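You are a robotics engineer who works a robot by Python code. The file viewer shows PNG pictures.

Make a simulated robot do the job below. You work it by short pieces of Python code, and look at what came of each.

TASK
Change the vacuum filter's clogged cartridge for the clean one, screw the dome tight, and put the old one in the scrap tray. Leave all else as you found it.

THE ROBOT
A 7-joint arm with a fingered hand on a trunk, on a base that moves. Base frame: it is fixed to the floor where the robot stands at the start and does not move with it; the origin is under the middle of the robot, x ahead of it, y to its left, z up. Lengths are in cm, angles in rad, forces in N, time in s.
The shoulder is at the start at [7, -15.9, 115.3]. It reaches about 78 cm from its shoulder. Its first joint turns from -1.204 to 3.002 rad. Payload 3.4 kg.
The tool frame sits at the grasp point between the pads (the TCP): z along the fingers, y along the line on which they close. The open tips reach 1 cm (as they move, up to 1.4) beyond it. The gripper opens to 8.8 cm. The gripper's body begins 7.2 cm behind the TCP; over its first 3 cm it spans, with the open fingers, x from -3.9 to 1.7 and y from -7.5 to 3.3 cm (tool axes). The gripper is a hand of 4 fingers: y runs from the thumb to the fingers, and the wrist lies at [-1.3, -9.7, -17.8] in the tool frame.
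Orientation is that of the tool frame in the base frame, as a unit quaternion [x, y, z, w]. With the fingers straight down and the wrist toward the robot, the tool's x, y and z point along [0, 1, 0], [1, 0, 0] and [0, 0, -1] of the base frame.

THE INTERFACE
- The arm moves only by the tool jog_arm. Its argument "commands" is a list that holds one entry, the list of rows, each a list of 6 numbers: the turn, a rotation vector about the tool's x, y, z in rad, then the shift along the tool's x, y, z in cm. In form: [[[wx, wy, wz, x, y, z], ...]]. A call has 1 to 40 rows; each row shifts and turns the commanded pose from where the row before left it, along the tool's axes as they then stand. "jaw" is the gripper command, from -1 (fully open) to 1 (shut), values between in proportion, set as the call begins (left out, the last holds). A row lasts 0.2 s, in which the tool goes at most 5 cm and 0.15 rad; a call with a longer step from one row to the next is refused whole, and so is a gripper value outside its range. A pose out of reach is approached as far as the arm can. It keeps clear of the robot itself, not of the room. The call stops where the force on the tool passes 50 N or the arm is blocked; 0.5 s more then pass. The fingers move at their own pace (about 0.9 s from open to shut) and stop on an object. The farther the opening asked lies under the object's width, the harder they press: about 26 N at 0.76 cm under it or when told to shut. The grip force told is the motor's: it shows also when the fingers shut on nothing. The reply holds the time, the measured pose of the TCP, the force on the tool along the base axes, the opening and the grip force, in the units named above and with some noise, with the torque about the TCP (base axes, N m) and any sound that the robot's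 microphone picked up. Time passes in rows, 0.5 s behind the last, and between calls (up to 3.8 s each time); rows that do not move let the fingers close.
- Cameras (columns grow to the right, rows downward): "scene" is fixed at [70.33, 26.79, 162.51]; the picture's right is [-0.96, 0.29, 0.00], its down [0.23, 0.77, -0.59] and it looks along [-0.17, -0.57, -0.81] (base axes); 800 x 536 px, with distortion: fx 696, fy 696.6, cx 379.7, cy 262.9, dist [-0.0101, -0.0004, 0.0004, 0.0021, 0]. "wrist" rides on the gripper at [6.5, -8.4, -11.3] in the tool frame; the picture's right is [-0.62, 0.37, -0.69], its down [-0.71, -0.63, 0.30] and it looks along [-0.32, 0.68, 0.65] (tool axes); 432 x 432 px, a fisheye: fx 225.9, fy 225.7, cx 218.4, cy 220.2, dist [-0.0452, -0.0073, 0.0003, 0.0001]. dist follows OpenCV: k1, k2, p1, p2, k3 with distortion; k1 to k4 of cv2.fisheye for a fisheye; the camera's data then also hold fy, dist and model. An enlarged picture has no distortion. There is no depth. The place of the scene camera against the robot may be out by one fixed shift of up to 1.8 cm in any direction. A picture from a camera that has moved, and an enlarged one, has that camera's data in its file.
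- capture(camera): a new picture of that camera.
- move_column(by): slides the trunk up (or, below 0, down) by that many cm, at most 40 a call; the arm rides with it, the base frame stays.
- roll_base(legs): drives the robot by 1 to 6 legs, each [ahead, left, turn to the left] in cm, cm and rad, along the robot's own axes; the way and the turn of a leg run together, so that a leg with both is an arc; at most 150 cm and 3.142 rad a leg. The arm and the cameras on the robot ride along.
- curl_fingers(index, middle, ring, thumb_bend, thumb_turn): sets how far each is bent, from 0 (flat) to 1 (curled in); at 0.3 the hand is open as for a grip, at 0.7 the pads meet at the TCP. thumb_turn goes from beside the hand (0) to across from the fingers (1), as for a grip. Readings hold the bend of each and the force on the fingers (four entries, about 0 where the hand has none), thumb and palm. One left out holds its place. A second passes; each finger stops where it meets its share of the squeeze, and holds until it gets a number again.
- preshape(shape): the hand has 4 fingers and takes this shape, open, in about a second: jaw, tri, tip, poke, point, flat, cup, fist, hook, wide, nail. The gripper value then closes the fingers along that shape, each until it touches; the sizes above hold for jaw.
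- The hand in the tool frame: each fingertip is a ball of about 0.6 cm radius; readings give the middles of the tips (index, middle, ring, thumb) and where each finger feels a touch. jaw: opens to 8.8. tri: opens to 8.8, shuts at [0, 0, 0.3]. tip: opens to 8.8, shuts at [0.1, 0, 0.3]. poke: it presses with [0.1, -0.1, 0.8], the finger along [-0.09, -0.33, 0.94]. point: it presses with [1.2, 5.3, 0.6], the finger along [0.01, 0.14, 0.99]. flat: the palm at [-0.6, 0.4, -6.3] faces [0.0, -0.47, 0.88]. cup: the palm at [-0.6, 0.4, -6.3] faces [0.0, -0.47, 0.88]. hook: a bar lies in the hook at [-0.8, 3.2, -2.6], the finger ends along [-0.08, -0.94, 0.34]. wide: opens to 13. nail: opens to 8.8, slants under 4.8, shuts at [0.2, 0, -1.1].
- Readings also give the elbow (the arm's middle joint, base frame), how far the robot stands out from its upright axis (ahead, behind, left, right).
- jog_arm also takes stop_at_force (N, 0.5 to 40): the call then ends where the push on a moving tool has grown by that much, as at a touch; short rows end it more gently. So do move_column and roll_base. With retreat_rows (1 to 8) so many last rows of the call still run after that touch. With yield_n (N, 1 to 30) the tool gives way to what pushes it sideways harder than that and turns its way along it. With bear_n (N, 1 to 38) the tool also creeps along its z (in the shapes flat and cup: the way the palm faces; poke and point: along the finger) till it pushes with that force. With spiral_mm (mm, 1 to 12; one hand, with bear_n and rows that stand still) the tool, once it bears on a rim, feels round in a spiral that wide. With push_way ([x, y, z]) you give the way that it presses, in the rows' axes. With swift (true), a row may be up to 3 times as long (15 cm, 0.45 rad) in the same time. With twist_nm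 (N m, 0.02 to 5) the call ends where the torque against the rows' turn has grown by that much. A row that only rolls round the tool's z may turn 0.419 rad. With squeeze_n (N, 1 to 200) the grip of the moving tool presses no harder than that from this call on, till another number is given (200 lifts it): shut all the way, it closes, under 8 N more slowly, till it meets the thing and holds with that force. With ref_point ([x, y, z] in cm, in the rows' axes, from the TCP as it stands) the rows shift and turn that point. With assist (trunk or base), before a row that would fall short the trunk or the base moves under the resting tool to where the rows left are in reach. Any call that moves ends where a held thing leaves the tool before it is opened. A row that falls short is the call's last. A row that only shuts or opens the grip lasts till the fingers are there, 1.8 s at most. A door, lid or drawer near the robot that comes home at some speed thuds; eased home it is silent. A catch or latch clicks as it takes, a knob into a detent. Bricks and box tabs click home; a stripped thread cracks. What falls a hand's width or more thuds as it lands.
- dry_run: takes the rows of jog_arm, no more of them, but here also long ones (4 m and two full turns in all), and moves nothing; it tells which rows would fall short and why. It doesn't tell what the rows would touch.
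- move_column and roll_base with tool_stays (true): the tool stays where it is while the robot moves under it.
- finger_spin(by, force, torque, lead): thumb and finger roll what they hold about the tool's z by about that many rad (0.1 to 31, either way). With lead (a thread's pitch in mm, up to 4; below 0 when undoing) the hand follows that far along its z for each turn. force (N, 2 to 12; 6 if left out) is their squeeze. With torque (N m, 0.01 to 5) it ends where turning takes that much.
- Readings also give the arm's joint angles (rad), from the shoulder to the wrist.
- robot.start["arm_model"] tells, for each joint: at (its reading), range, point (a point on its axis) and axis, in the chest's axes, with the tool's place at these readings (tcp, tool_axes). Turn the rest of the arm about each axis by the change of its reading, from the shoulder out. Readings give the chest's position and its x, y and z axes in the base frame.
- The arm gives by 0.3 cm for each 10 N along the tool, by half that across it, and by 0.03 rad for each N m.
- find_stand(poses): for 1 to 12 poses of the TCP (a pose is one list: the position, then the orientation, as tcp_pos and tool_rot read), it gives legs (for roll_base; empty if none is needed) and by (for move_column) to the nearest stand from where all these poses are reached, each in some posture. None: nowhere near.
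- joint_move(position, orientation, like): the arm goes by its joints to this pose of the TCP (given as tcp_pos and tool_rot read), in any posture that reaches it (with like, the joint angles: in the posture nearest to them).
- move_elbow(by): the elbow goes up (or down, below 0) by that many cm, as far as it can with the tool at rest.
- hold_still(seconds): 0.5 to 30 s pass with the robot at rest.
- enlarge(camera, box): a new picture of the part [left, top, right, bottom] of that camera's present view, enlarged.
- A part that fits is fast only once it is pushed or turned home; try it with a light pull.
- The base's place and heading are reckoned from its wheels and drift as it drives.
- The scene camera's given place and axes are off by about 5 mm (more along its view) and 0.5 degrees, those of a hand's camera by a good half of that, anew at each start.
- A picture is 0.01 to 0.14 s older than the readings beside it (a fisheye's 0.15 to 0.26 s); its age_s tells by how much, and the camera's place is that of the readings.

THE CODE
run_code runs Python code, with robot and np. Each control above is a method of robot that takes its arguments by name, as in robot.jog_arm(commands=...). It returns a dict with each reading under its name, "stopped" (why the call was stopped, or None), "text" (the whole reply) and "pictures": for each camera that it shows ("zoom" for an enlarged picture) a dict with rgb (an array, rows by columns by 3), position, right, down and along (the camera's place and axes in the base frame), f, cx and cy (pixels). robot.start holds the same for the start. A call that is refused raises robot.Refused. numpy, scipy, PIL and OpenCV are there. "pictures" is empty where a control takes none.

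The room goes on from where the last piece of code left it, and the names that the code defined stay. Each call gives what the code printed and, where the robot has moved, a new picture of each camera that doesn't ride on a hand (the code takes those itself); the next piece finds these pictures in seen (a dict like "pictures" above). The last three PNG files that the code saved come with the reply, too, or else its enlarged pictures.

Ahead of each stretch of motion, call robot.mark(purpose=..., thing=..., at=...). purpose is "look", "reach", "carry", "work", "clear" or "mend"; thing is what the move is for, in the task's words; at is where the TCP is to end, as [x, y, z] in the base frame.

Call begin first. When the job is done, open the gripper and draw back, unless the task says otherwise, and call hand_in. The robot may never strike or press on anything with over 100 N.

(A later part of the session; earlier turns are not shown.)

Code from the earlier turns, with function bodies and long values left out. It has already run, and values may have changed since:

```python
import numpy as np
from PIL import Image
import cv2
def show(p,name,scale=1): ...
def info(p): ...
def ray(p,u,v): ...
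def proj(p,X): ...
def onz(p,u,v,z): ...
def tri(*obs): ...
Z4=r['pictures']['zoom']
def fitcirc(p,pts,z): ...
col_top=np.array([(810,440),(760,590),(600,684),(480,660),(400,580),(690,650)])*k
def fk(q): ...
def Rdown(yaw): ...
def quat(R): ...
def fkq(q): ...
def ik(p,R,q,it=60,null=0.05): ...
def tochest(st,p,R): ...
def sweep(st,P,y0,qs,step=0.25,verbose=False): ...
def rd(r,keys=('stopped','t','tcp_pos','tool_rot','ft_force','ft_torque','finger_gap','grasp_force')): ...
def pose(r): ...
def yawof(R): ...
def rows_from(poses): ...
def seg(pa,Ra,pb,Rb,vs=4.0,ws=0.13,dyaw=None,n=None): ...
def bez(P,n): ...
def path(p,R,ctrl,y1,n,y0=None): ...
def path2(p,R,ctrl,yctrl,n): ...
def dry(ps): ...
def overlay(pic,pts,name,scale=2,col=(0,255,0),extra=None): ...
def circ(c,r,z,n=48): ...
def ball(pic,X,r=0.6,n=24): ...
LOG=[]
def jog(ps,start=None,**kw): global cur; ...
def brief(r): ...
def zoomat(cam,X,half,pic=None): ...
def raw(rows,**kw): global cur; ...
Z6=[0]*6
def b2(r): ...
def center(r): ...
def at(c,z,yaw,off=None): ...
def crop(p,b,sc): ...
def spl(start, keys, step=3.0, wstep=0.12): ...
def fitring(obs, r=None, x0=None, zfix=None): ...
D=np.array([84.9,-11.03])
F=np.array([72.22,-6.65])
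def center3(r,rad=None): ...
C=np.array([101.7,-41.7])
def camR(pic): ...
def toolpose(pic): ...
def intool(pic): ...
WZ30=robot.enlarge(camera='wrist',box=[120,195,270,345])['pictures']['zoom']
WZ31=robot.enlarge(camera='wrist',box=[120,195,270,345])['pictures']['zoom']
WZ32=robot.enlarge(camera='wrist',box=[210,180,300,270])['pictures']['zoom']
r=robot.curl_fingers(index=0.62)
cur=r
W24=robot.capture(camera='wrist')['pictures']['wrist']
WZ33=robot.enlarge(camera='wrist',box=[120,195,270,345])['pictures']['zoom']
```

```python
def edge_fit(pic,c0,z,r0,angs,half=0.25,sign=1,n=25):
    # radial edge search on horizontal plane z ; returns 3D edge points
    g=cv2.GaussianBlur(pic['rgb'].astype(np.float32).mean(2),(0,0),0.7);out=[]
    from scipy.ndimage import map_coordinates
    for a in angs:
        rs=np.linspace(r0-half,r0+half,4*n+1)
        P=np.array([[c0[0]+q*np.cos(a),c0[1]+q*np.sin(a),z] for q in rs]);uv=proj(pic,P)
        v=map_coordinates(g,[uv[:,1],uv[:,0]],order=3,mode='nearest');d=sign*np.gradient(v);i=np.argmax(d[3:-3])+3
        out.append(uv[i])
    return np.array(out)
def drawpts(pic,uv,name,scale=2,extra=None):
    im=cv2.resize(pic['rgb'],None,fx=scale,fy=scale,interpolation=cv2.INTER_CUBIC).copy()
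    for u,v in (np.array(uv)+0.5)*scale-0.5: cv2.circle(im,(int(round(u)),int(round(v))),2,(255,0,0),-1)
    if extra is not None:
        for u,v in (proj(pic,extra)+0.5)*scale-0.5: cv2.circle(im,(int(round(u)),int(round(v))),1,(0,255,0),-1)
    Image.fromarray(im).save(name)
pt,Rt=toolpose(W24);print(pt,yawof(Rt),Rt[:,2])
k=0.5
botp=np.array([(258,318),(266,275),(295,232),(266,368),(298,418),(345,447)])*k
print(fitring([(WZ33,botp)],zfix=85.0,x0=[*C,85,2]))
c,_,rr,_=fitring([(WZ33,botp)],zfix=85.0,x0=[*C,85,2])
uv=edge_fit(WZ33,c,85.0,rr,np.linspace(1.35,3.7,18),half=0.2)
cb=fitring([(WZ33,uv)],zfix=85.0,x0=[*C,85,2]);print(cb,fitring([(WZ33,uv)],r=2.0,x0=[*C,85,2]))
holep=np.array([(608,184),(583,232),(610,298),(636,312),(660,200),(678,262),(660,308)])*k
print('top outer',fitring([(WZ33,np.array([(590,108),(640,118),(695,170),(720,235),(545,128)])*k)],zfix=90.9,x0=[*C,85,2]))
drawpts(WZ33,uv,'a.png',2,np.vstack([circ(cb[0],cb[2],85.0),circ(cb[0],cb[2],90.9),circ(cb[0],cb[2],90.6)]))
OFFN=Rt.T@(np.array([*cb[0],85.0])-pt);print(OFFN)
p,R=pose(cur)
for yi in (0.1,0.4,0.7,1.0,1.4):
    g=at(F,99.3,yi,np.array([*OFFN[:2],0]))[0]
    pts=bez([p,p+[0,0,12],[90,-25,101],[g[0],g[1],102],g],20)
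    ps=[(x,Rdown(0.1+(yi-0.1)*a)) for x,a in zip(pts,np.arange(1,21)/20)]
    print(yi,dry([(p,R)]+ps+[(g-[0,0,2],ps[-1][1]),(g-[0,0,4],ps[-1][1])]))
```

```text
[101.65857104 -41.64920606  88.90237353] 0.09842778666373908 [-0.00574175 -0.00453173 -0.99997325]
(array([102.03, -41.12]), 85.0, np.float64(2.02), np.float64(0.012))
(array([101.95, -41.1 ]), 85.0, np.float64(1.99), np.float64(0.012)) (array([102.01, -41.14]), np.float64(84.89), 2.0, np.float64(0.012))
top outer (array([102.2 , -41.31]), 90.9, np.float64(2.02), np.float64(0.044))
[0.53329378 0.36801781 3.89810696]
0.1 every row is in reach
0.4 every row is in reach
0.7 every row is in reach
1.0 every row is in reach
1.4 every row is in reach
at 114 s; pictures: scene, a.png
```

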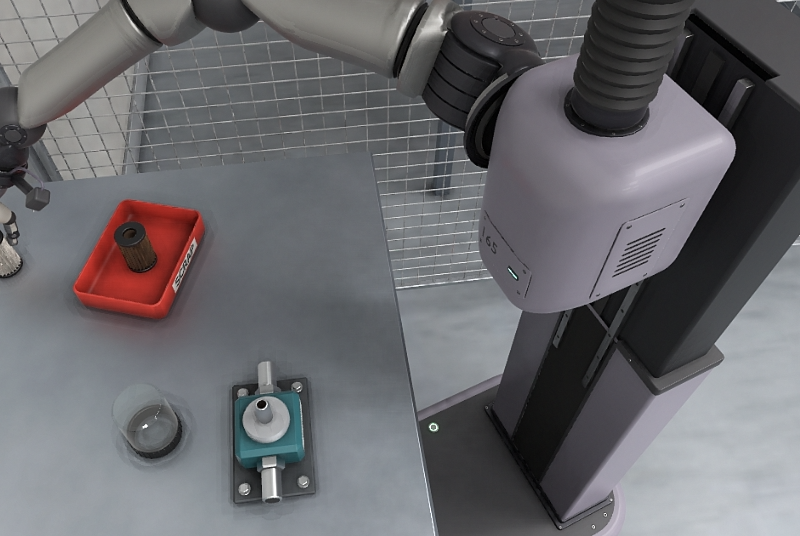

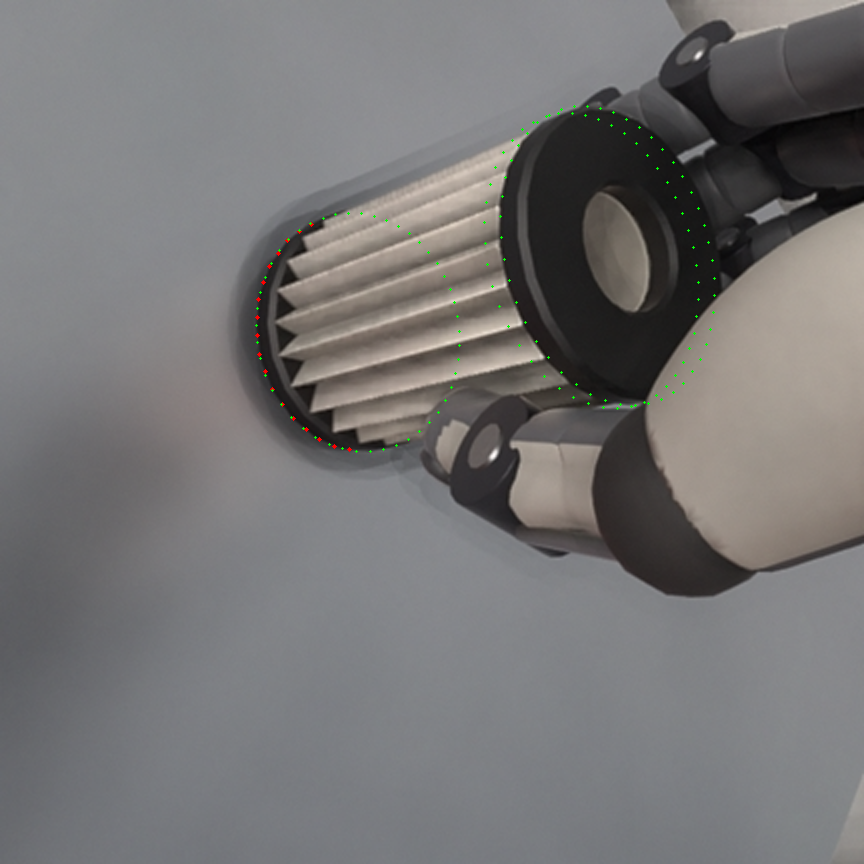

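```python
yi=0.4;ON=np.array([*OFFN[:2],0])
g=at(F,99.3,yi,ON)[0]
robot.mark(purpose='carry',thing='clean cartridge',at=[g[0],g[1],95.3])
p,R=pose(cur);p=np.array([101.66,-41.65,89.0])
aa=np.linspace(0,1,19)[1:];aa=aa*aa*(3-2*aa)*0.6+aa*0.4
def bezat(P,a):
    Q=[np.array(x,float) for x in P]
    while len(Q)>1:Q=[(1-a)*x+a*y for x,y in zip(Q[:-1],Q[1:])]
    return Q[0]
P=[p,p+[0,0,12],[90,-25,101],[g[0],g[1],102],g]
ps=[(bezat(P,a),Rdown(0.1+(yi-0.1)*a)) for a in aa]
print([x[0].round(1).tolist() for x in ps],max(np.linalg.norm(x[3:]) for x in rows_from([(p,R)]+ps)))
r=jog(ps,start=(p,R));b2(r);print(g)
W25=robot.capture(camera='wrist')['pictures']['wrist']
WZ34=robot.enlarge(camera='wrist',box=[120,195,270,345])['pictures']['zoom']
pt,Rt=toolpose(W25);print(pt,Rt[:,2]);cbot=pt+Rt@OFFN;print(cbot)
overlay(WZ34,np.vstack([circ(cbot,2.0,cbot[2]),circ(cbot,2.0,cbot[2]+5.9),circ(F,2.46,91.35),circ(F,0.78,91.35)]),'a.png')
Z13=robot.enlarge(camera='scene',box=[215,355,315,455])['pictures']['zoom'];show(Z13,'b.png',1.5)
```

```text
[[101.6, -41.6, 90.3], [101.4, -41.2, 91.8], [100.8, -40.5, 93.5], [99.9, -39.2, 95.2], [98.4, -37.3, 96.7], [96.5, -34.8, 98.0], [94.0, -31.8, 99.0], [91.2, -28.3, 99.8], [88.0, -24.7, 100.4], [84.8, -21.0, 100.7], [81.7, -17.5, 100.9], [78.9, -14.4, 100.9], [76.5, -11.8, 100.8], [74.6, -9.8, 100.5], [73.3, -8.5, 100.2], [72.5, -7.7, 99.9], [72.2, -7.4, 99.6], [72.1, -7.3, 99.3]] 4.913282767573484
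t 119.0 stop None p [72.33 -7.28 99.29] yaw 0.397 tilt [0.001 0.004] F [-0.7, 0.1, -0.5] T [0.03, -0.01, -0.03] gap 2.98 grip 11.4 q [2.478, 0.555, 0.799, 2.426, -1.969, -0.855, 1.724]
   ff [5.0, 6.3, 0.0, 0.1, 11.3, 0.1] tips [[0.86, 2.64, 0.53], [-0.92, 2.04, 0.39], [-2.23, 2.32, -0.01], [0.08, -1.73, 0.16]] mean None sound None
[72.08870753 -7.28450899 99.3       ]
[72.35011119 -7.37157184 99.38688135] [ 0.00172286  0.00332253 -0.999993  ]
[72.48952949 -6.72440897 95.49113751]
at 119 s; pictures: scene, a.png, b.png
```

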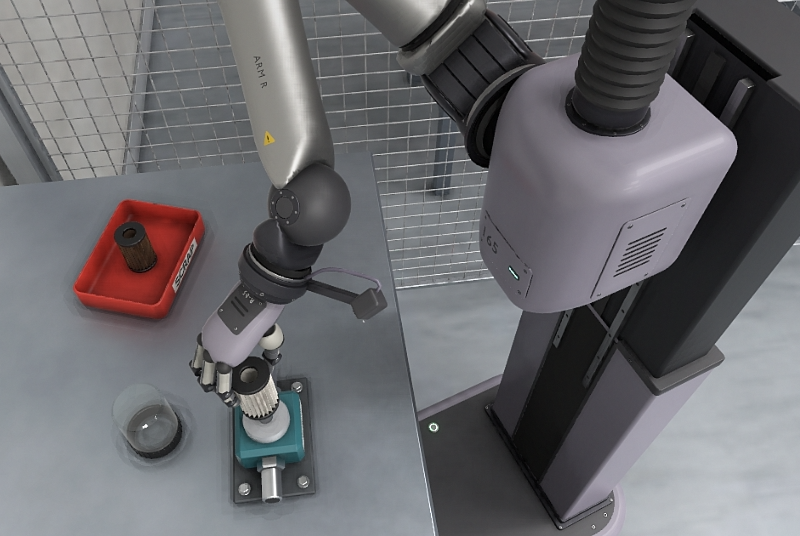

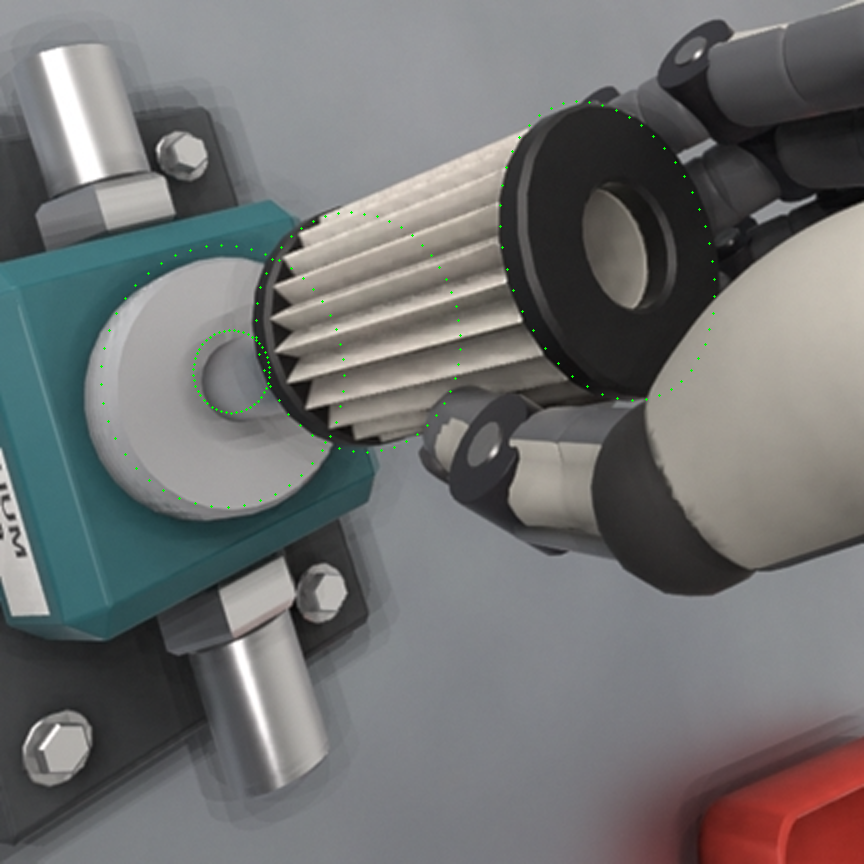

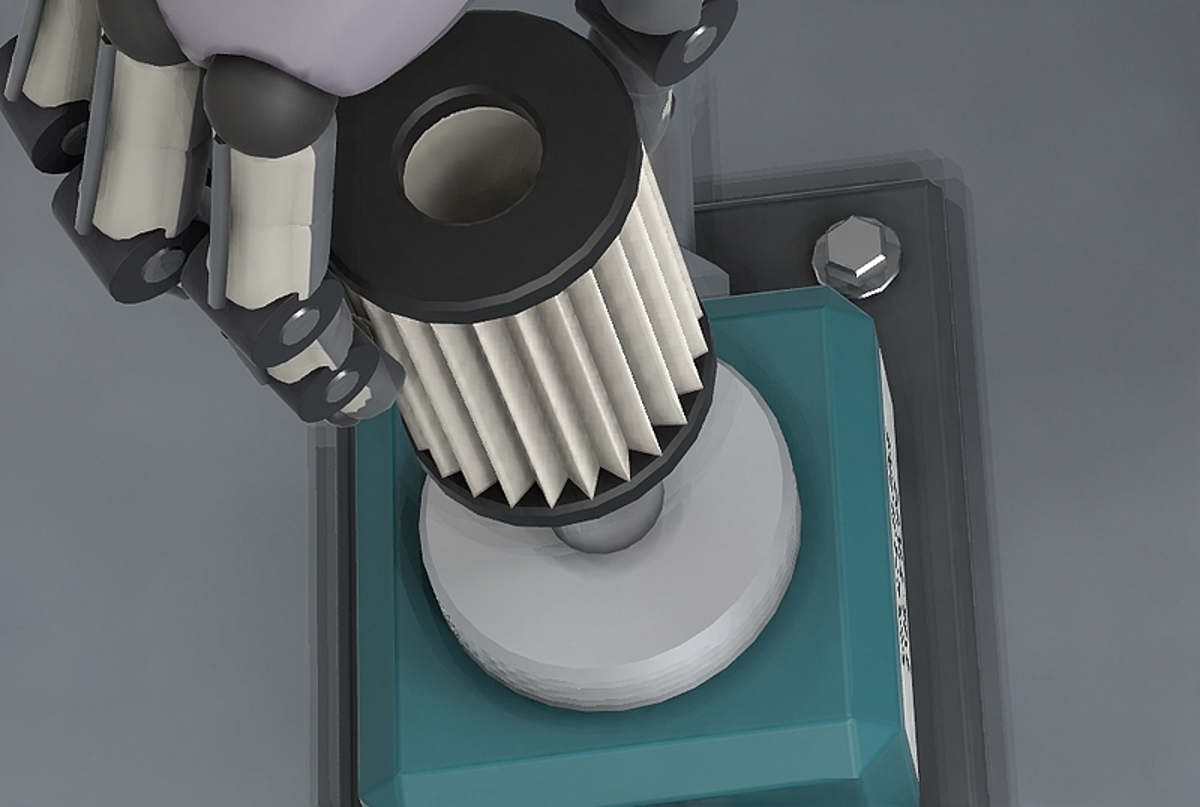

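```python
k=0.5
uvb=edge_fit(WZ34,cbot[:2],cbot[2],2.0,np.linspace(1.65,4.0,18),half=0.2)
print('cart bottom (wrist)',fitring([(WZ34,uvb)],zfix=cbot[2],x0=[*F,95,2]),fitring([(WZ34,uvb)],r=2.0,x0=[*F,95,2]))
neckw=np.array([(220,257),(160,275),(118,330),(110,390),(135,460),(200,505),(260,506),(310,472)])*k
sp=np.array([(201,378),(210,350),(232,336),(210,406),(238,418)])*k
for z in (91.2,91.4):print('neck(wrist)',fitring([(WZ34,neckw)],zfix=z,x0=[*F,91,2.4]),'spigot',fitring([(WZ34,sp)],zfix=z,x0=[*F,91,.8]))
k=1/1.5
cs=np.array([(545,527),(600,517),(665,477),(705,415),(716,365),(490,517),(440,482)])*k
for z in (95.3,95.5,95.7):print('cart bottom (scene)',z,fitcirc(Z13,cs,z))
ct=np.array([(470,10),(560,25),(620,80),(635,135),(600,215),(540,278),(450,305),(380,290)])*k
ch=np.array([(478,86),(393,165),(470,222),(545,135)])*k
print('top hole(scene)',fitcirc(Z13,ch,101.5))
print('neck (scene) 91.4: 73.11,-6.90')
drawpts(WZ34,np.vstack([uvb,neckw,sp]),'a.png',2)
```

```text
cart bottom (wrist) (array([72.37, -6.66]), np.float64(95.49), np.float64(1.9), np.float64(0.175)) (array([72.78, -6.74]), np.float64(94.93), 2.0, np.float64(0.185))
neck(wrist) (array([72.32, -6.82]), 91.2, np.float64(2.41), np.float64(0.043)) spigot (array([72.38, -6.85]), 91.2, np.float64(0.79), np.float64(0.018))
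neck(wrist) (array([72.22, -6.8 ]), 91.4, np.float64(2.39), np.float64(0.043)) spigot (array([72.28, -6.82]), 91.4, np.float64(0.78), np.float64(0.018))
cart bottom (scene) 95.3 (array([73.2 , -6.81,  1.99]), np.float64(0.021))
cart bottom (scene) 95.5 (array([73.19, -6.71,  1.99]), np.float64(0.021))
cart bottom (scene) 95.7 (array([73.18, -6.61,  1.98]), np.float64(0.021))
top hole(scene) (array([73.41, -6.98,  0.92]), np.float64(0.002))
neck (scene) 91.4: 73.11,-6.90
at 119 s; pictures: a.png
```

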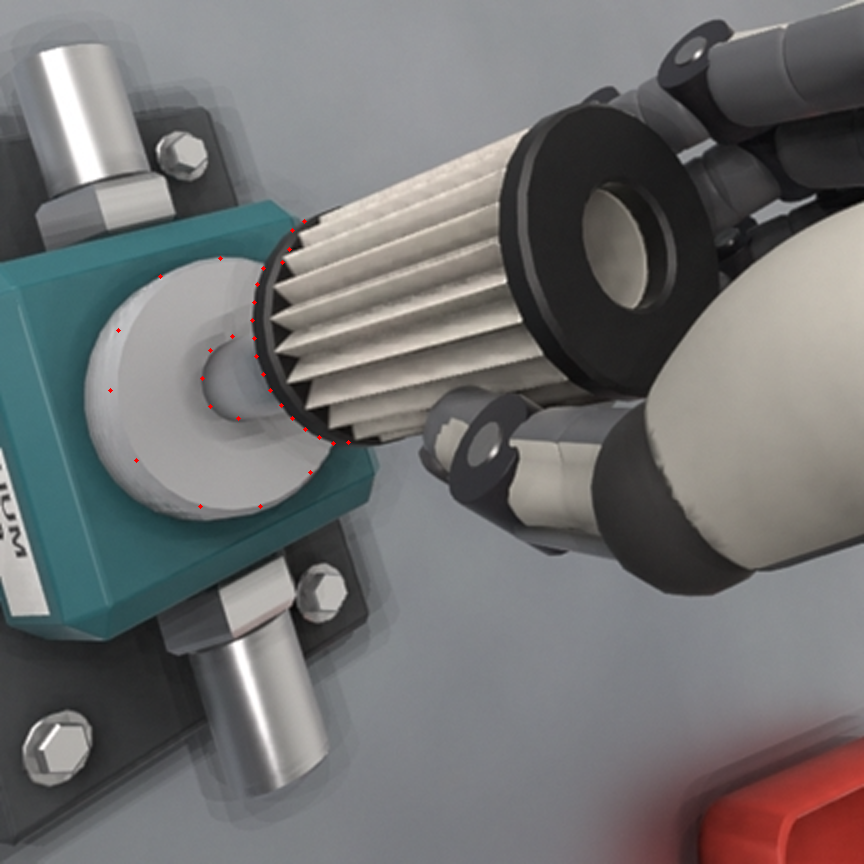

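```python
p,R=pose(cur)
d=np.array([-0.11,-0.19,0])
ps=[(p+d+[0,0,-0.2],R)]+[(p+d+[0,0,-z],R) for z in (0.45,0.7,0.95,1.2,1.5,1.9,2.3,2.7,3.1,3.5,3.8,4.05,4.3,4.55,4.8)]
r=jog(ps,stop_at_force=5);b2(r);print(r['text'])
W26=robot.capture(camera='wrist')['pictures']['wrist']
WZ35=robot.enlarge(camera='wrist',box=[120,195,270,345])['pictures']['zoom'];show(WZ35,'a.png',2)
print(toolpose(W26)[0])
Z14=robot.enlarge(camera='scene',box=[215,355,315,455])['pictures']['zoom'];show(Z14,'b.png',1.5)
```

```text
t 122.9 stop stopped in row 16: the force on the tool changed by as much as was asked; the commanded pose now lies on the row's line, as far along as the tool got p [72.23 -7.48 95.1 ] yaw 0.397 tilt [0.003 0.005] F [0.6, -0.2, 1.6] T [0.0, 0.01, -0.02] gap 2.97 grip 12.5 q [2.342, 0.522, 0.756, 2.431, -2.189, -0.885, 1.874]
   ff [5.2, 6.7, 0.0, 0.0, 11.8, 0.1] tips [[0.86, 2.64, 0.53], [-0.87, 1.88, 0.45], [-2.23, 2.32, -0.01], [0.08, -1.73, 0.16]] mean None sound None
t: 122.9
tcp_pos: [72.23, -7.48, 95.1]
tool_rot: [0.554, 0.833, 0.003, 0.0]
ft_force: [0.6, -0.2, 1.6]
ft_torque: [0.0, 0.01, -0.02]
finger_gap: 2.97
grasp_force: 12.5
shape: fingers
bend: [0.5, 0.57, 0.55, 0.59, 1.0]
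finger forces: [5.2, 6.7, 0.0, 0.0, 11.8, 0.1]
fingertips: [[0.86, 2.64, 0.53], [-0.87, 1.88, 0.45], [-2.23, 2.32, -0.01], [0.08, -1.73, 0.16]]
touch: [[0.67, 2.33, 0.49], [-0.64, 1.61, 0.35], -, [0.01, -1.39, 0.14]]
joint angles: [2.342, 0.522, 0.756, 2.431, -2.189, -0.885, 1.874]
elbow: [63.91, -35.27, 130.98]
joints allow a turn about the tool's z of: [2.443, -2.793]
trunk travel left (down, up): [-77.4, 6.6]
robot x, y, heading: [33.23, -11.82, 0.164]
stands out: [44.5, 24.4, 24.9, 35.5]
chest position: [33.43, -11.86, 115.01]
chest axes: [[0.9874, 0.1581, -0.0002], [-0.1581, 0.9874, 0.001], [0.0004, -0.0009, 1.0]]
stopped in row 16: the force on the tool changed by as much as was asked; the commanded pose now lies on the row's line, as far along as the tool got
[72.14862459 -7.45012703 95.1066668 ]
at 123 s; pictures: scene, a.png, b.png
```

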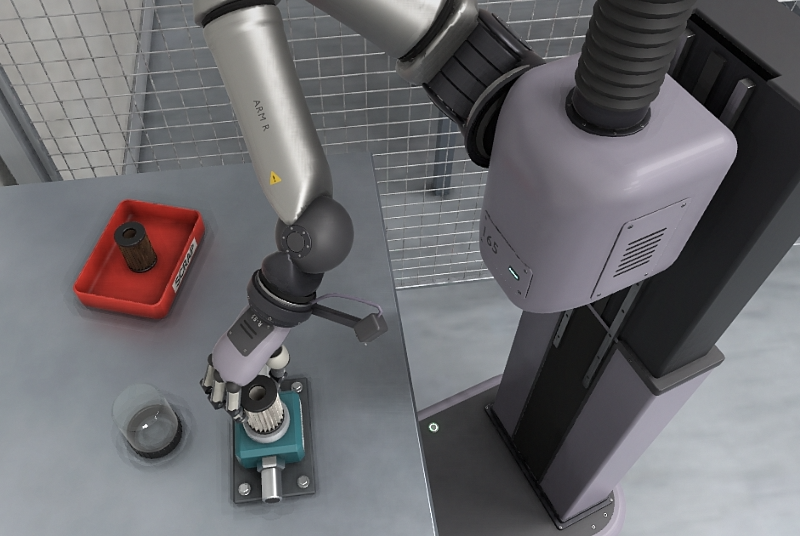

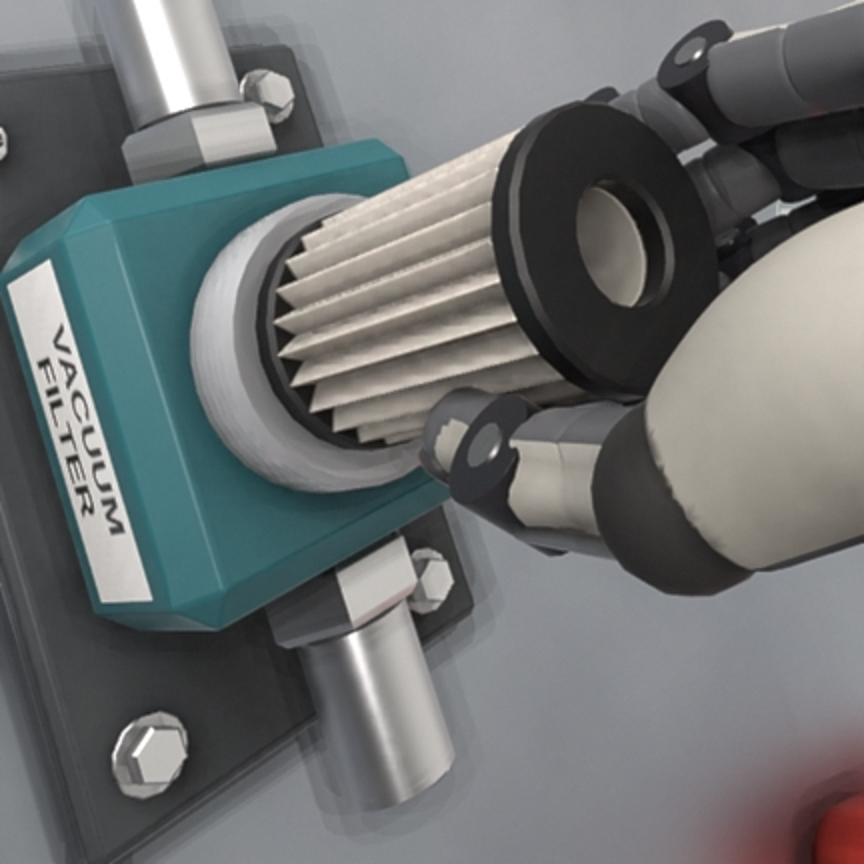

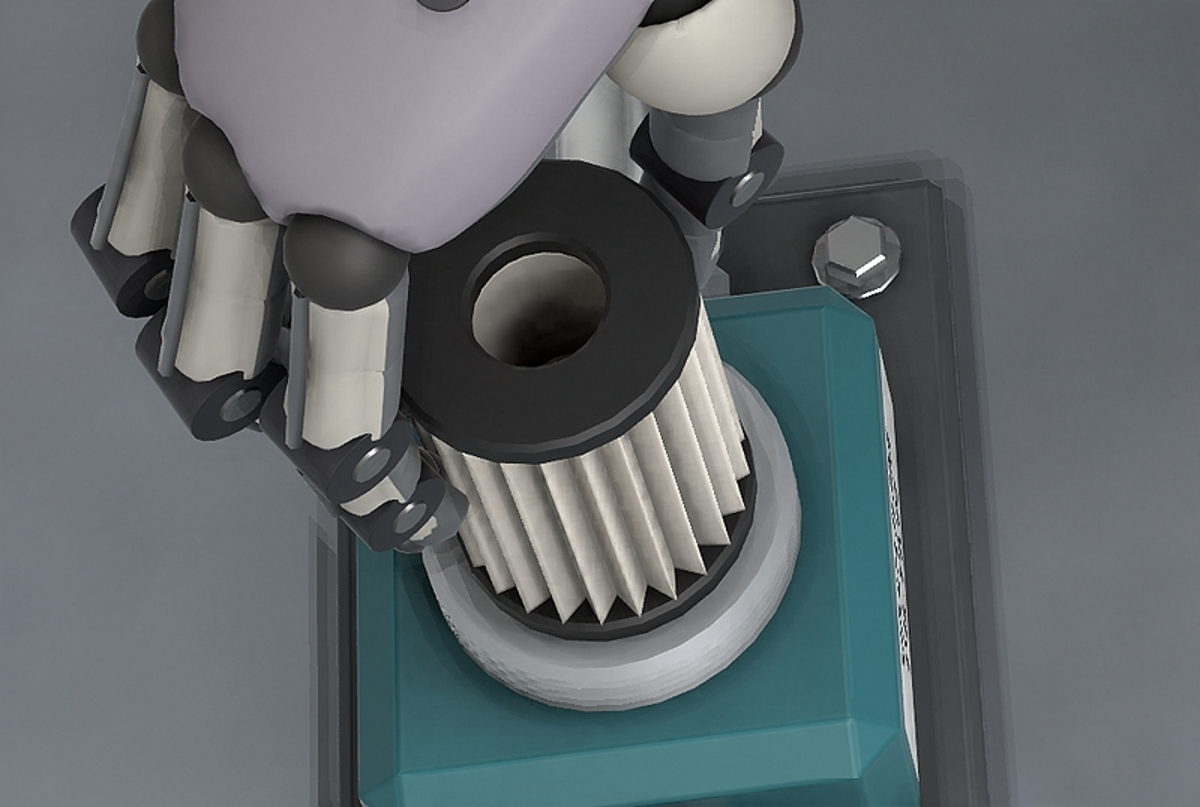

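```python
p,R=pose(cur)
for y1,y2 in ((2.2,2.7),(2.8,3.3),(3.4,3.9)):
  keys=[(p+[0,0,4.5],0.4),([*D,99],y1),([*D,90.5],y1),([*D,104.5],y1),([*F,104.5],y2),([*F,96.3],y2),([*F,96],-1.0)]
  ps=spl((p,0.4),keys,12,0.3);print(y1,len(ps),dry([(p,R)]+ps))
Z15=robot.enlarge(camera='scene',box=[95,370,205,475])['pictures']['zoom'];show(Z15,'a.png',1.3)
```

```text
2.2 27 every row is in reach
2.8 30 every row is in reach
3.4 34 every row is in reach
at 123 s; pictures: scene, a.png
```

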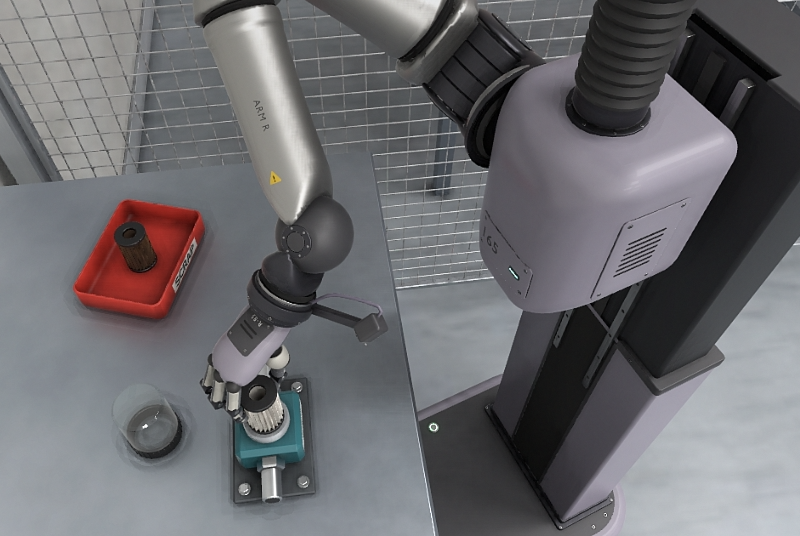

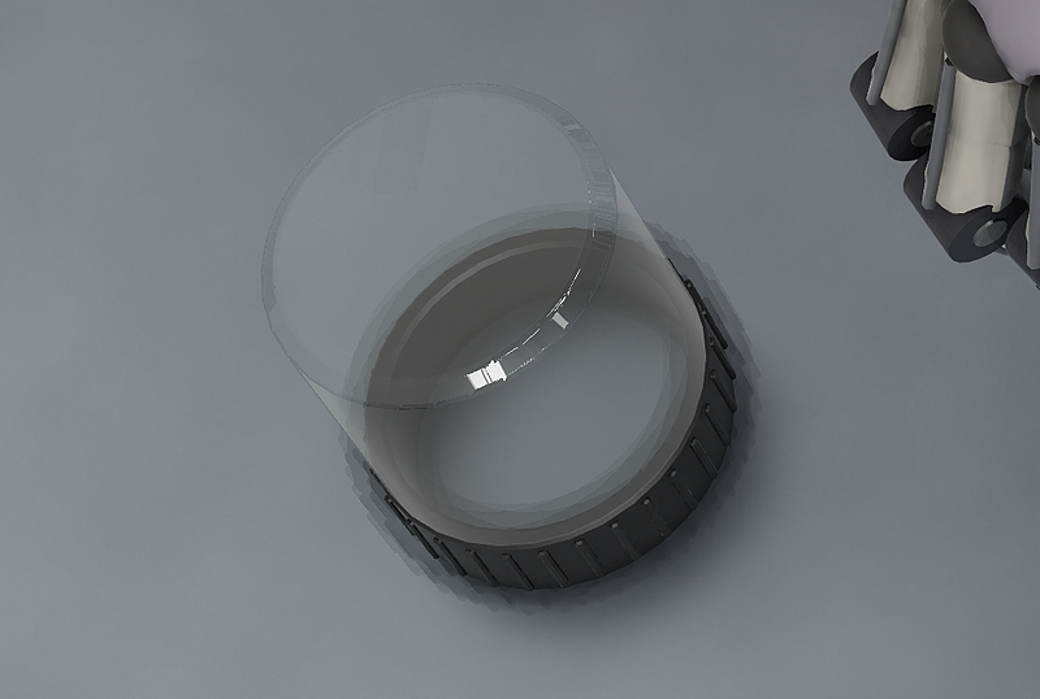

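```python
p,R=pose(cur);y1=2.6;OFF=np.array([-0.38,0.0,0])
robot.mark(purpose='clear',thing='clean cartridge',at=[p[0],p[1],99.3])
r=jog([(p,R),(p+[0,0,0.8],Rdown(0.42)),(p+[0,0,2.4],Rdown(0.5)),(p+[0,0,4.2],Rdown(0.62))],jaw=-1,squeeze_n=200);b2(r);print(r['shape'],r['bend'])
g=at(D,90.6,y1,OFF)[0]
robot.mark(purpose='reach',thing='dome',at=[*g])
p,R=pose(cur);ya=yawof(R)
keys=[(0.04,99.8),(0.11,100.0),(0.2,100.0),(0.3,99.9),(0.41,99.7),(0.52,99.4),(0.63,98.9),(0.73,98.2),(0.82,97.4),(0.9,96.5),(0.96,95.5),(0.99,94.4),(1,93.2),(1,92.0),(1,91.1),(1,90.6)]
ps=[(np.array([*(p[:2]+(g[:2]-p[:2])*a),z]),Rdown(ya+(y1-ya)*min(1,(i+1)/14.5))) for i,(a,z) in enumerate(keys)]
print(dry([(p,R)]+ps))
r=jog(ps);b2(r);print(g)
W27=robot.capture(camera='wrist')['pictures']['wrist']
WZ36=robot.enlarge(camera='wrist',box=[120,195,270,345])['pictures']['zoom']
overlay(WZ36,np.vstack([circ(D,2.92,85.0),circ(D,2.88,86.6),circ(D,2.78,92.7)]),'a.png')
print(toolpose(W27)[0])
Z16=robot.enlarge(camera='scene',box=[215,355,315,455])['pictures']['zoom'];show(Z16,'b.png',1.5)
```

```text
t 129.1 stop None p [72.24 -7.49 99.3 ] yaw 0.628 tilt [-0.002 -0.004] F [0.4, -0.2, 0.5] T [0.0, 0.0, -0.03] gap 8.29 grip 0.0 q [2.519, 0.606, 0.714, 2.419, -1.969, -0.668, 1.464]
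   ff [0.0, 0.0, 0.0, 0.1, 0.0, 0.1] tips [[0.47, 5.09, 0.23], [-0.93, 5.02, 0.19], [-2.27, 5.02, 0.01], [-0.07, -4.99, 0.06]] mean None sound None
jaw [0.3, 0.3, 0.3, 0.35, 0.97]
every row is in reach
t 132.8 stop None p [ 84.67 -11.47  90.41] yaw 2.595 tilt [-0.004 -0.   ] F [-0.6, -0.5, -0.7] T [-0.03, 0.02, 0.02] gap 8.29 grip 0.0 q [1.592, 0.447, 1.227, 1.031, -0.764, -1.532, -1.983]
   ff [0.0, 0.1, 0.0, 0.0, 0.0, 0.0] tips [[0.47, 5.09, 0.23], [-0.93, 5.02, 0.19], [-2.27, 5.02, 0.01], [-0.07, -4.99, 0.06]] mean None sound None
[ 84.70410948 -11.35561773  90.6       ]
[ 84.65952146 -11.52513726  90.38123118]
at 133 s; pictures: scene, a.png, b.png
```

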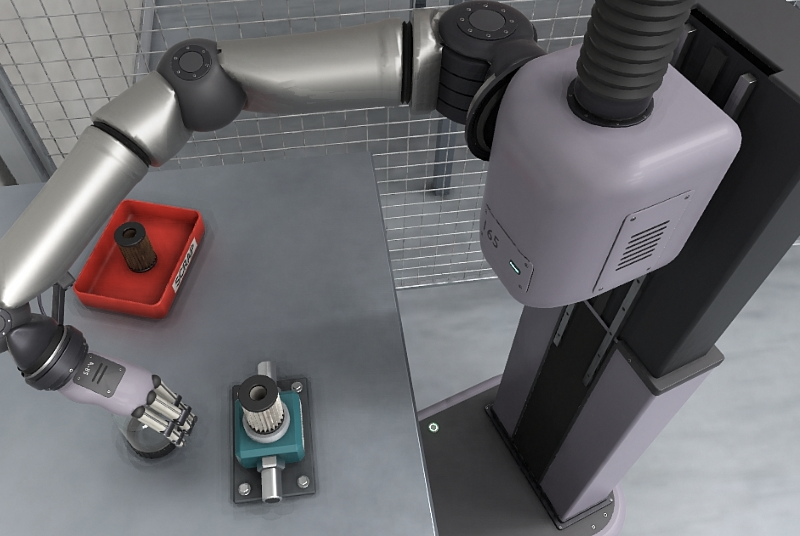

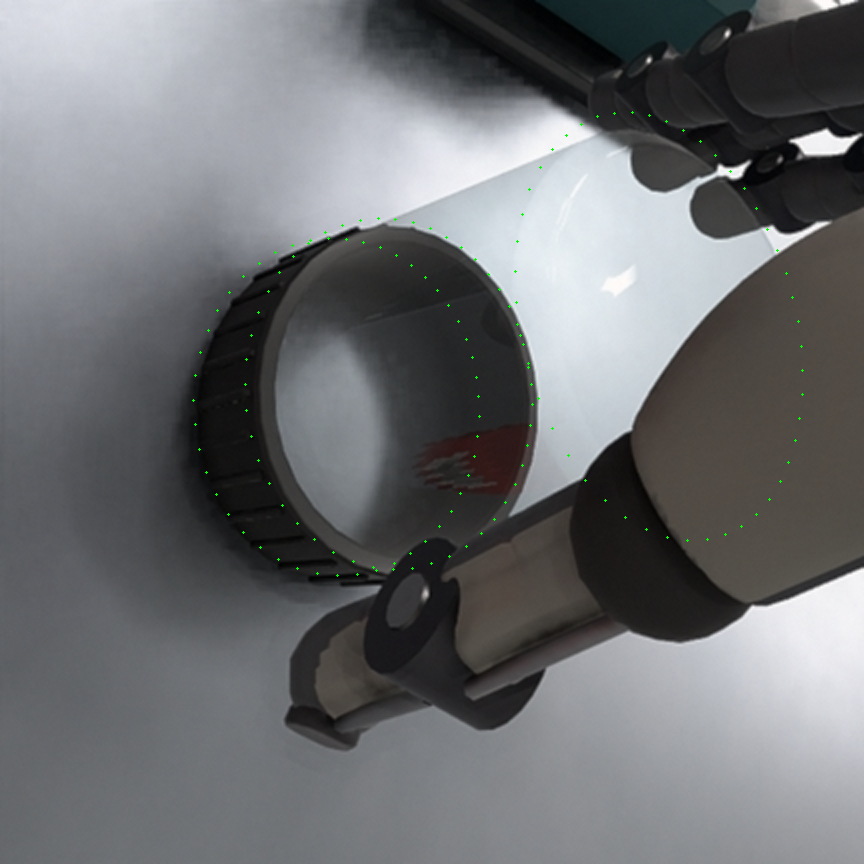

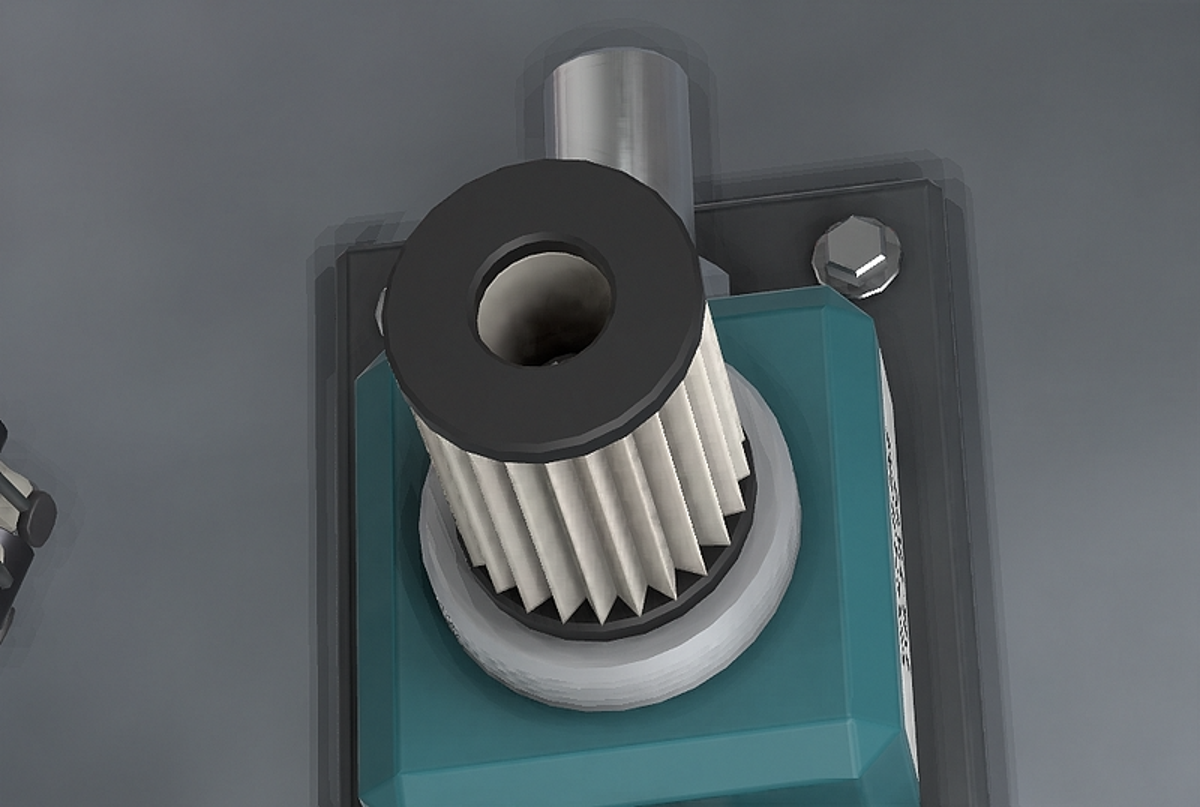

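```python
r=raw([[0,0,0,-0.3,0.02,-0.1]]+[Z6]*7,jaw=1);b2(r);print(center(r))
W28=robot.capture(camera='wrist')['pictures']['wrist']
WZ37=robot.enlarge(camera='wrist',box=[120,195,270,345])['pictures']['zoom']
pt,Rt=toolpose(W28);print(pt,Rt[:,2]);yp=yawof(Rt)
overlay(WZ37,np.vstack([circ(D,2.92,85.0),circ(D,2.88,86.6),circ(D,2.78,92.7)]),'a.png')
```

```text
t 134.9 stop None p [ 84.78 -11.19  90.58] yaw 2.593 tilt [-0.004 -0.   ] F [0.1, 0.7, 0.3] T [-0.03, -0.02, 0.01] gap 4.55 grip 26.1 q [1.59, 0.431, 1.227, 1.007, -0.761, -1.539, -1.984]
   ff [14.8, 7.9, 1.5, 0.0, 24.7, 0.0] tips [[0.53, 3.28, 0.28], [-0.98, 3.37, 0.31], [-2.29, 2.62, 0.03], [-0.08, -3.03, 0.28]] mean [0.14, 0.13, -0.04] sound None
(array([-0.23,  0.19,  3.22]), array([ 84.74, -10.89,  90.58]), np.float64(0.05))
[ 84.9065683  -11.27930845  90.59979184] [-6.36027870e-03 -2.77582915e-04 -9.99979735e-01]
at 135 s; pictures: scene, a.png
```

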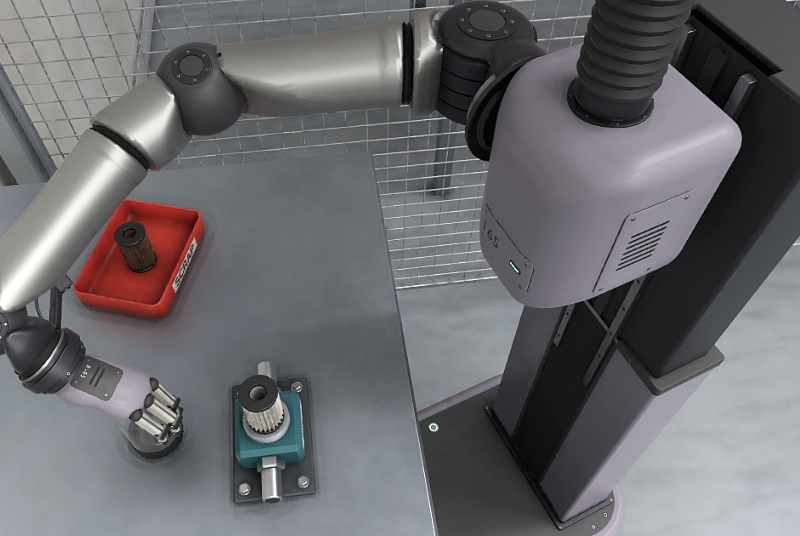

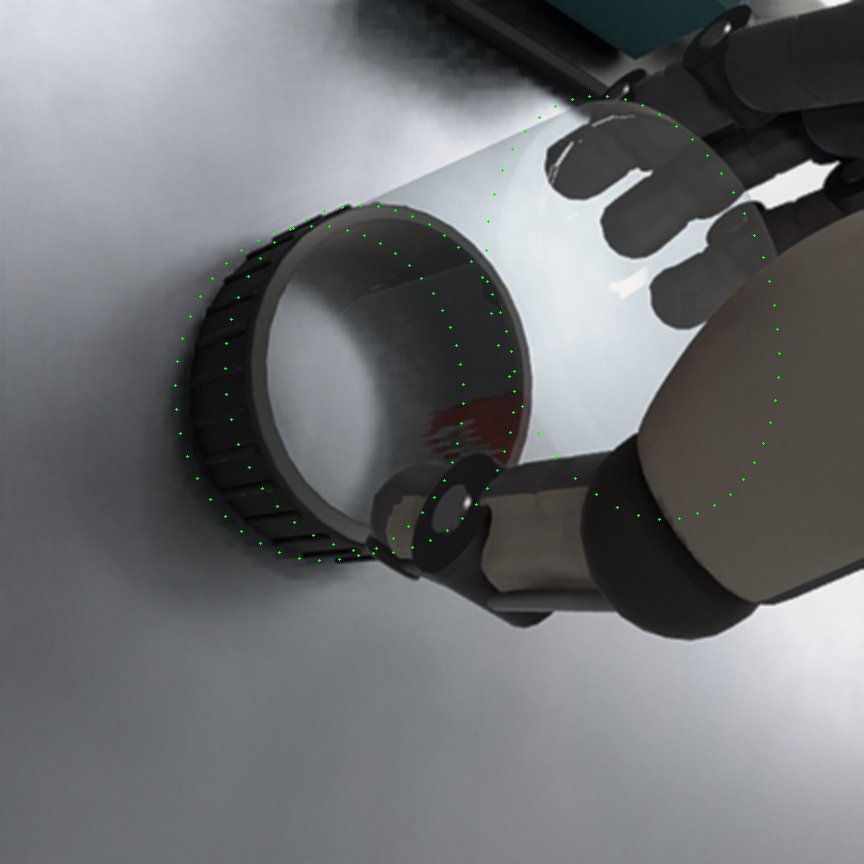

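```python
k=0.5
ctop=np.array([(375,204),(450,225),(505,285),(531,380),(522,450),(245,365),(258,285),(300,228),(256,440),(300,505)])*k
cbot_=np.array([(191,390),(198,330),(225,275),(200,455),(240,520)])*k
a=fitring([(WZ37,ctop)],zfix=86.7,x0=[*D,87,3]);print(a)
b=fitring([(WZ37,cbot_)],zfix=85.0,x0=[*D,87,3]);print(b)
OD=Rt.T@(np.array([*a[0],86.7])-pt);print(OD,Rt.T@(np.array([*b[0],85])-pt))
OFFD=np.array([OD[0],OD[1],0]);y2=3.2;F=np.array([72.24,-6.68])
g=at(F,104.0,y2,OFFD)[0]
robot.mark(purpose='carry',thing='dome',at=[g[0],g[1],96.3])
p,R=pose(cur);p=(p+pt)/2
aa=np.linspace(0,1,14)[1:];aa=aa*aa*(3-2*aa)*0.6+aa*0.4
P=[p,p+[0,0,13],[80,-9.5,106],[g[0],g[1],105.5],g]
ps=[(bezat(P,a),Rdown(yp+(y2-yp)*a)) for a in aa]
print([x[0].round(1).tolist() for x in ps],dry([(p,R)]+ps))
r=jog(ps,start=(p,R));b2(r);print(g,center(r))
W29=robot.capture(camera='wrist')['pictures']['wrist']
WZ38=robot.enlarge(camera='wrist',box=[105,195,255,345])['pictures']['zoom']
pt,Rt=toolpose(W29);print(pt,Rt[:,2]);cc=pt+Rt@OD;print(cc)
overlay(WZ38,np.vstack([circ(cc,a[2],cc[2]),circ(F,2.0,97.3),circ(F,2.0,91.3)]),'a.png')
Z17=robot.enlarge(camera='scene',box=[215,355,315,455])['pictures']['zoom'];show(Z17,'b.png',1.5)
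```

```text
(array([ 84.84, -10.74]), 86.7, np.float64(2.92), np.float64(0.043))
(array([ 84.84, -10.58]), 85.0, np.float64(3.12), np.float64(0.02))
[-0.43965459  0.31697079  3.8999865 ] [-0.58229697  0.39127613  5.59990764]
[[84.8, -11.2, 92.6], [84.6, -11.1, 95.2], [84.0, -10.9, 97.9], [83.1, -10.6, 100.3], [81.8, -10.2, 102.3], [80.1, -9.6, 103.7], [78.3, -9.0, 104.6], [76.5, -8.4, 104.9], [74.9, -7.9, 105.0], [73.7, -7.5, 104.8], [73.0, -7.2, 104.5], [72.7, -7.1, 104.2], [72.6, -7.1, 104.0]] every row is in reach
t 137.9 stop None p [ 72.42  -7.04 104.01] yaw -3.082 tilt [-0.     0.006] F [0.5, -0.5, -0.7] T [0.0, 0.02, -0.02] gap 4.46 grip 26.3 q [1.881, 0.445, 1.354, 1.545, -0.691, -1.754, -1.948]
   ff [14.8, 8.3, 2.1, 0.1, 25.3, 0.0] tips [[0.62, 3.16, 0.32], [-0.89, 3.31, 0.26], [-2.29, 2.62, 0.03], [-0.08, -3.03, 0.28]] mean None sound None
[ 72.58209474  -7.10040198 104.        ] (array([-0.33,  0.14,  3.18]), array([ 72.26,  -6.72, 104.01]), np.float64(0.04))
[ 72.50019088  -7.12244383 104.11303551] [-8.23160600e-04  2.94365806e-03 -9.99995329e-01]
[ 72.15495097  -6.69051136 100.21458645]
at 138 s; pictures: scene, a.png, b.png
```

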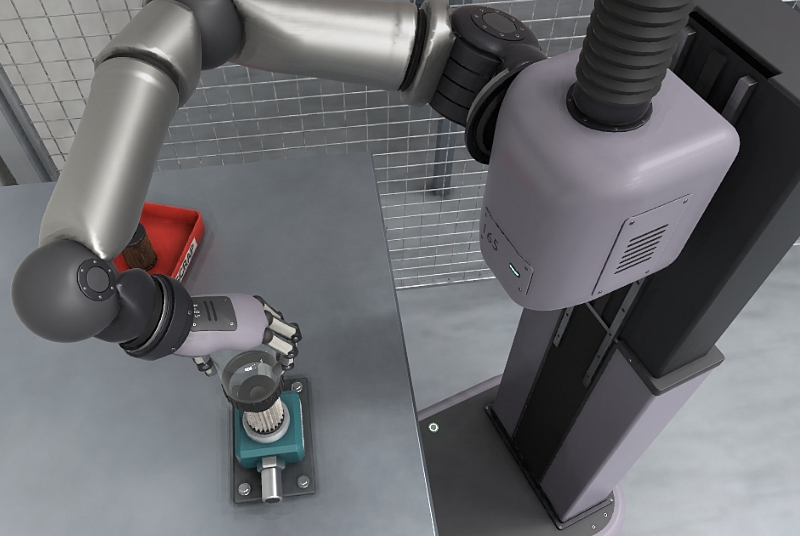

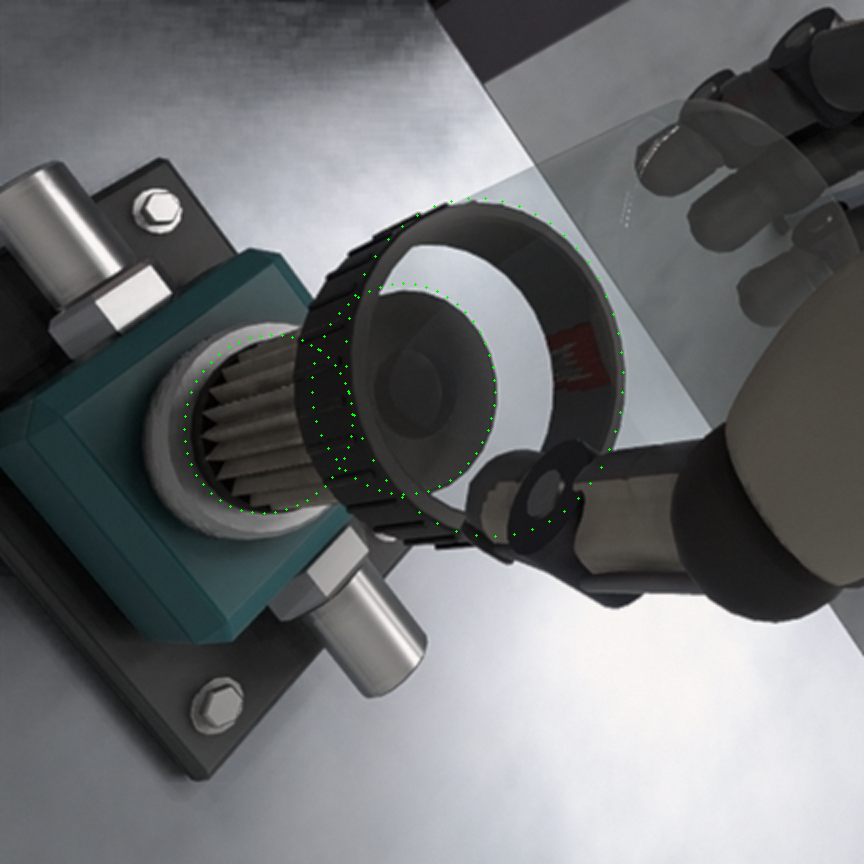

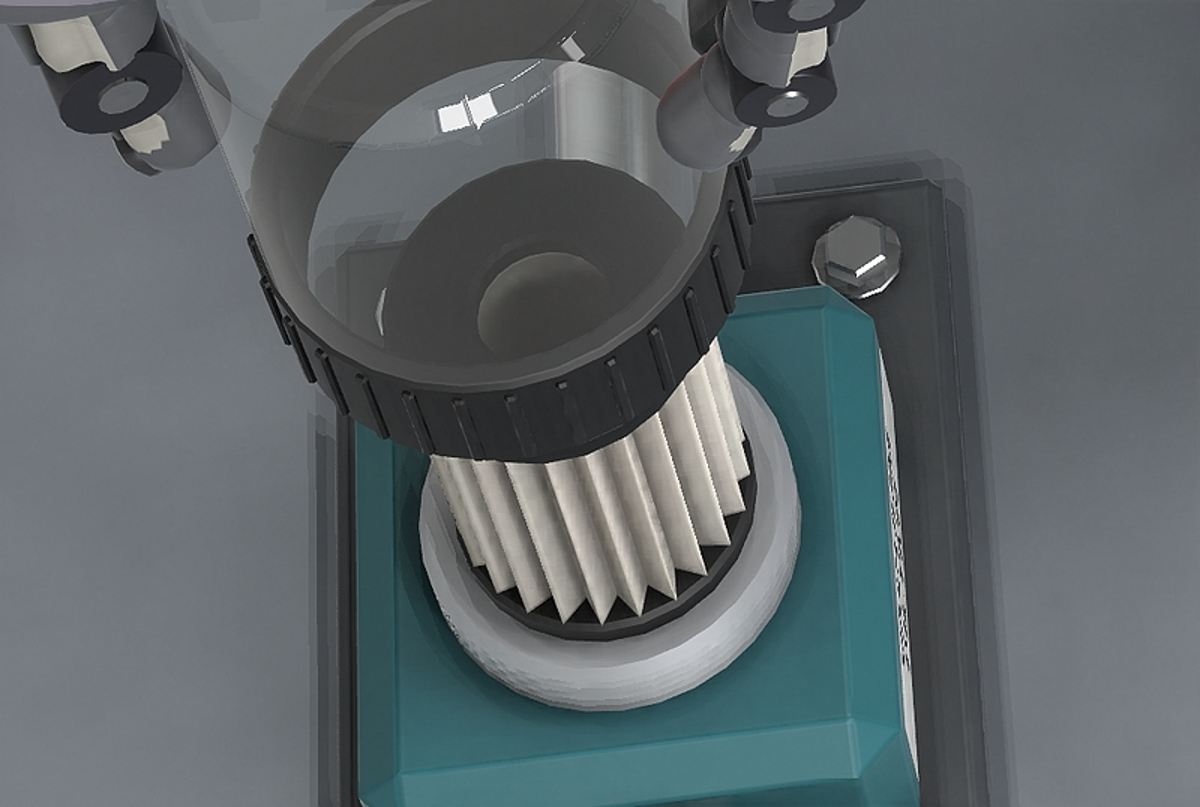

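```python
k=0.5
print('collar(w)',fitring([(WZ38,np.array([(475,201),(545,225),(600,290),(622,370),(612,445),(349,365),(362,285),(400,228),(360,440),(400,500)])*k)],zfix=cc[2],x0=[*F,100,3]))
print('cart top(w)',fitring([(WZ38,np.array([(410,290),(465,315),(497,390),(478,455),(440,486)])*k)],zfix=97.25,x0=[*F,97,2]))
print('cart bot(w)',fitring([(WZ38,np.array([(191,435),(200,388),(235,350),(205,485),(245,510)])*k)],zfix=91.3,x0=[*F,91,2]))
k=1/1.5
for z in (100.1,100.3,100.5):
    print('collar(s)',z,fitcirc(Z17,np.array([(252,200),(275,105),(330,35),(262,268),(330,352),(450,393),(560,380),(660,318),(722,210),(728,170)])*k,z))
print('orig collar(s)',fitcirc(Z4,col_top,91.8),fitcirc(Z4,col_top,92.1))
print('cart(s)',fitcirc(Z16,np.array([(555,159),(385,310),(703,275),(435,203),(665,198),(440,425),(540,455),(650,410)])*k,97.4))
```

```text
collar(w) (array([72.21, -6.64]), np.float64(100.21), np.float64(2.91), np.float64(0.056))
cart top(w) (array([72.17, -6.52]), 97.25, np.float64(1.93), np.float64(0.015))
cart bot(w) (array([72.22, -6.54]), 91.3, np.float64(1.98), np.float64(0.039))
collar(s) 100.1 (array([73.28, -7.4 ,  2.95]), np.float64(0.032))
collar(s) 100.3 (array([73.27, -7.29,  2.94]), np.float64(0.032))
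collar(s) 100.5 (array([73.26, -7.18,  2.93]), np.float64(0.032))
orig collar(s) (array([73.17, -7.04,  2.89]), np.float64(0.052)) (array([73.15, -6.9 ,  2.87]), np.float64(0.052))
cart(s) (array([73.1 , -6.88,  2.05]), np.float64(0.052))
at 138 s; pictures: none, as the robot has not moved
```

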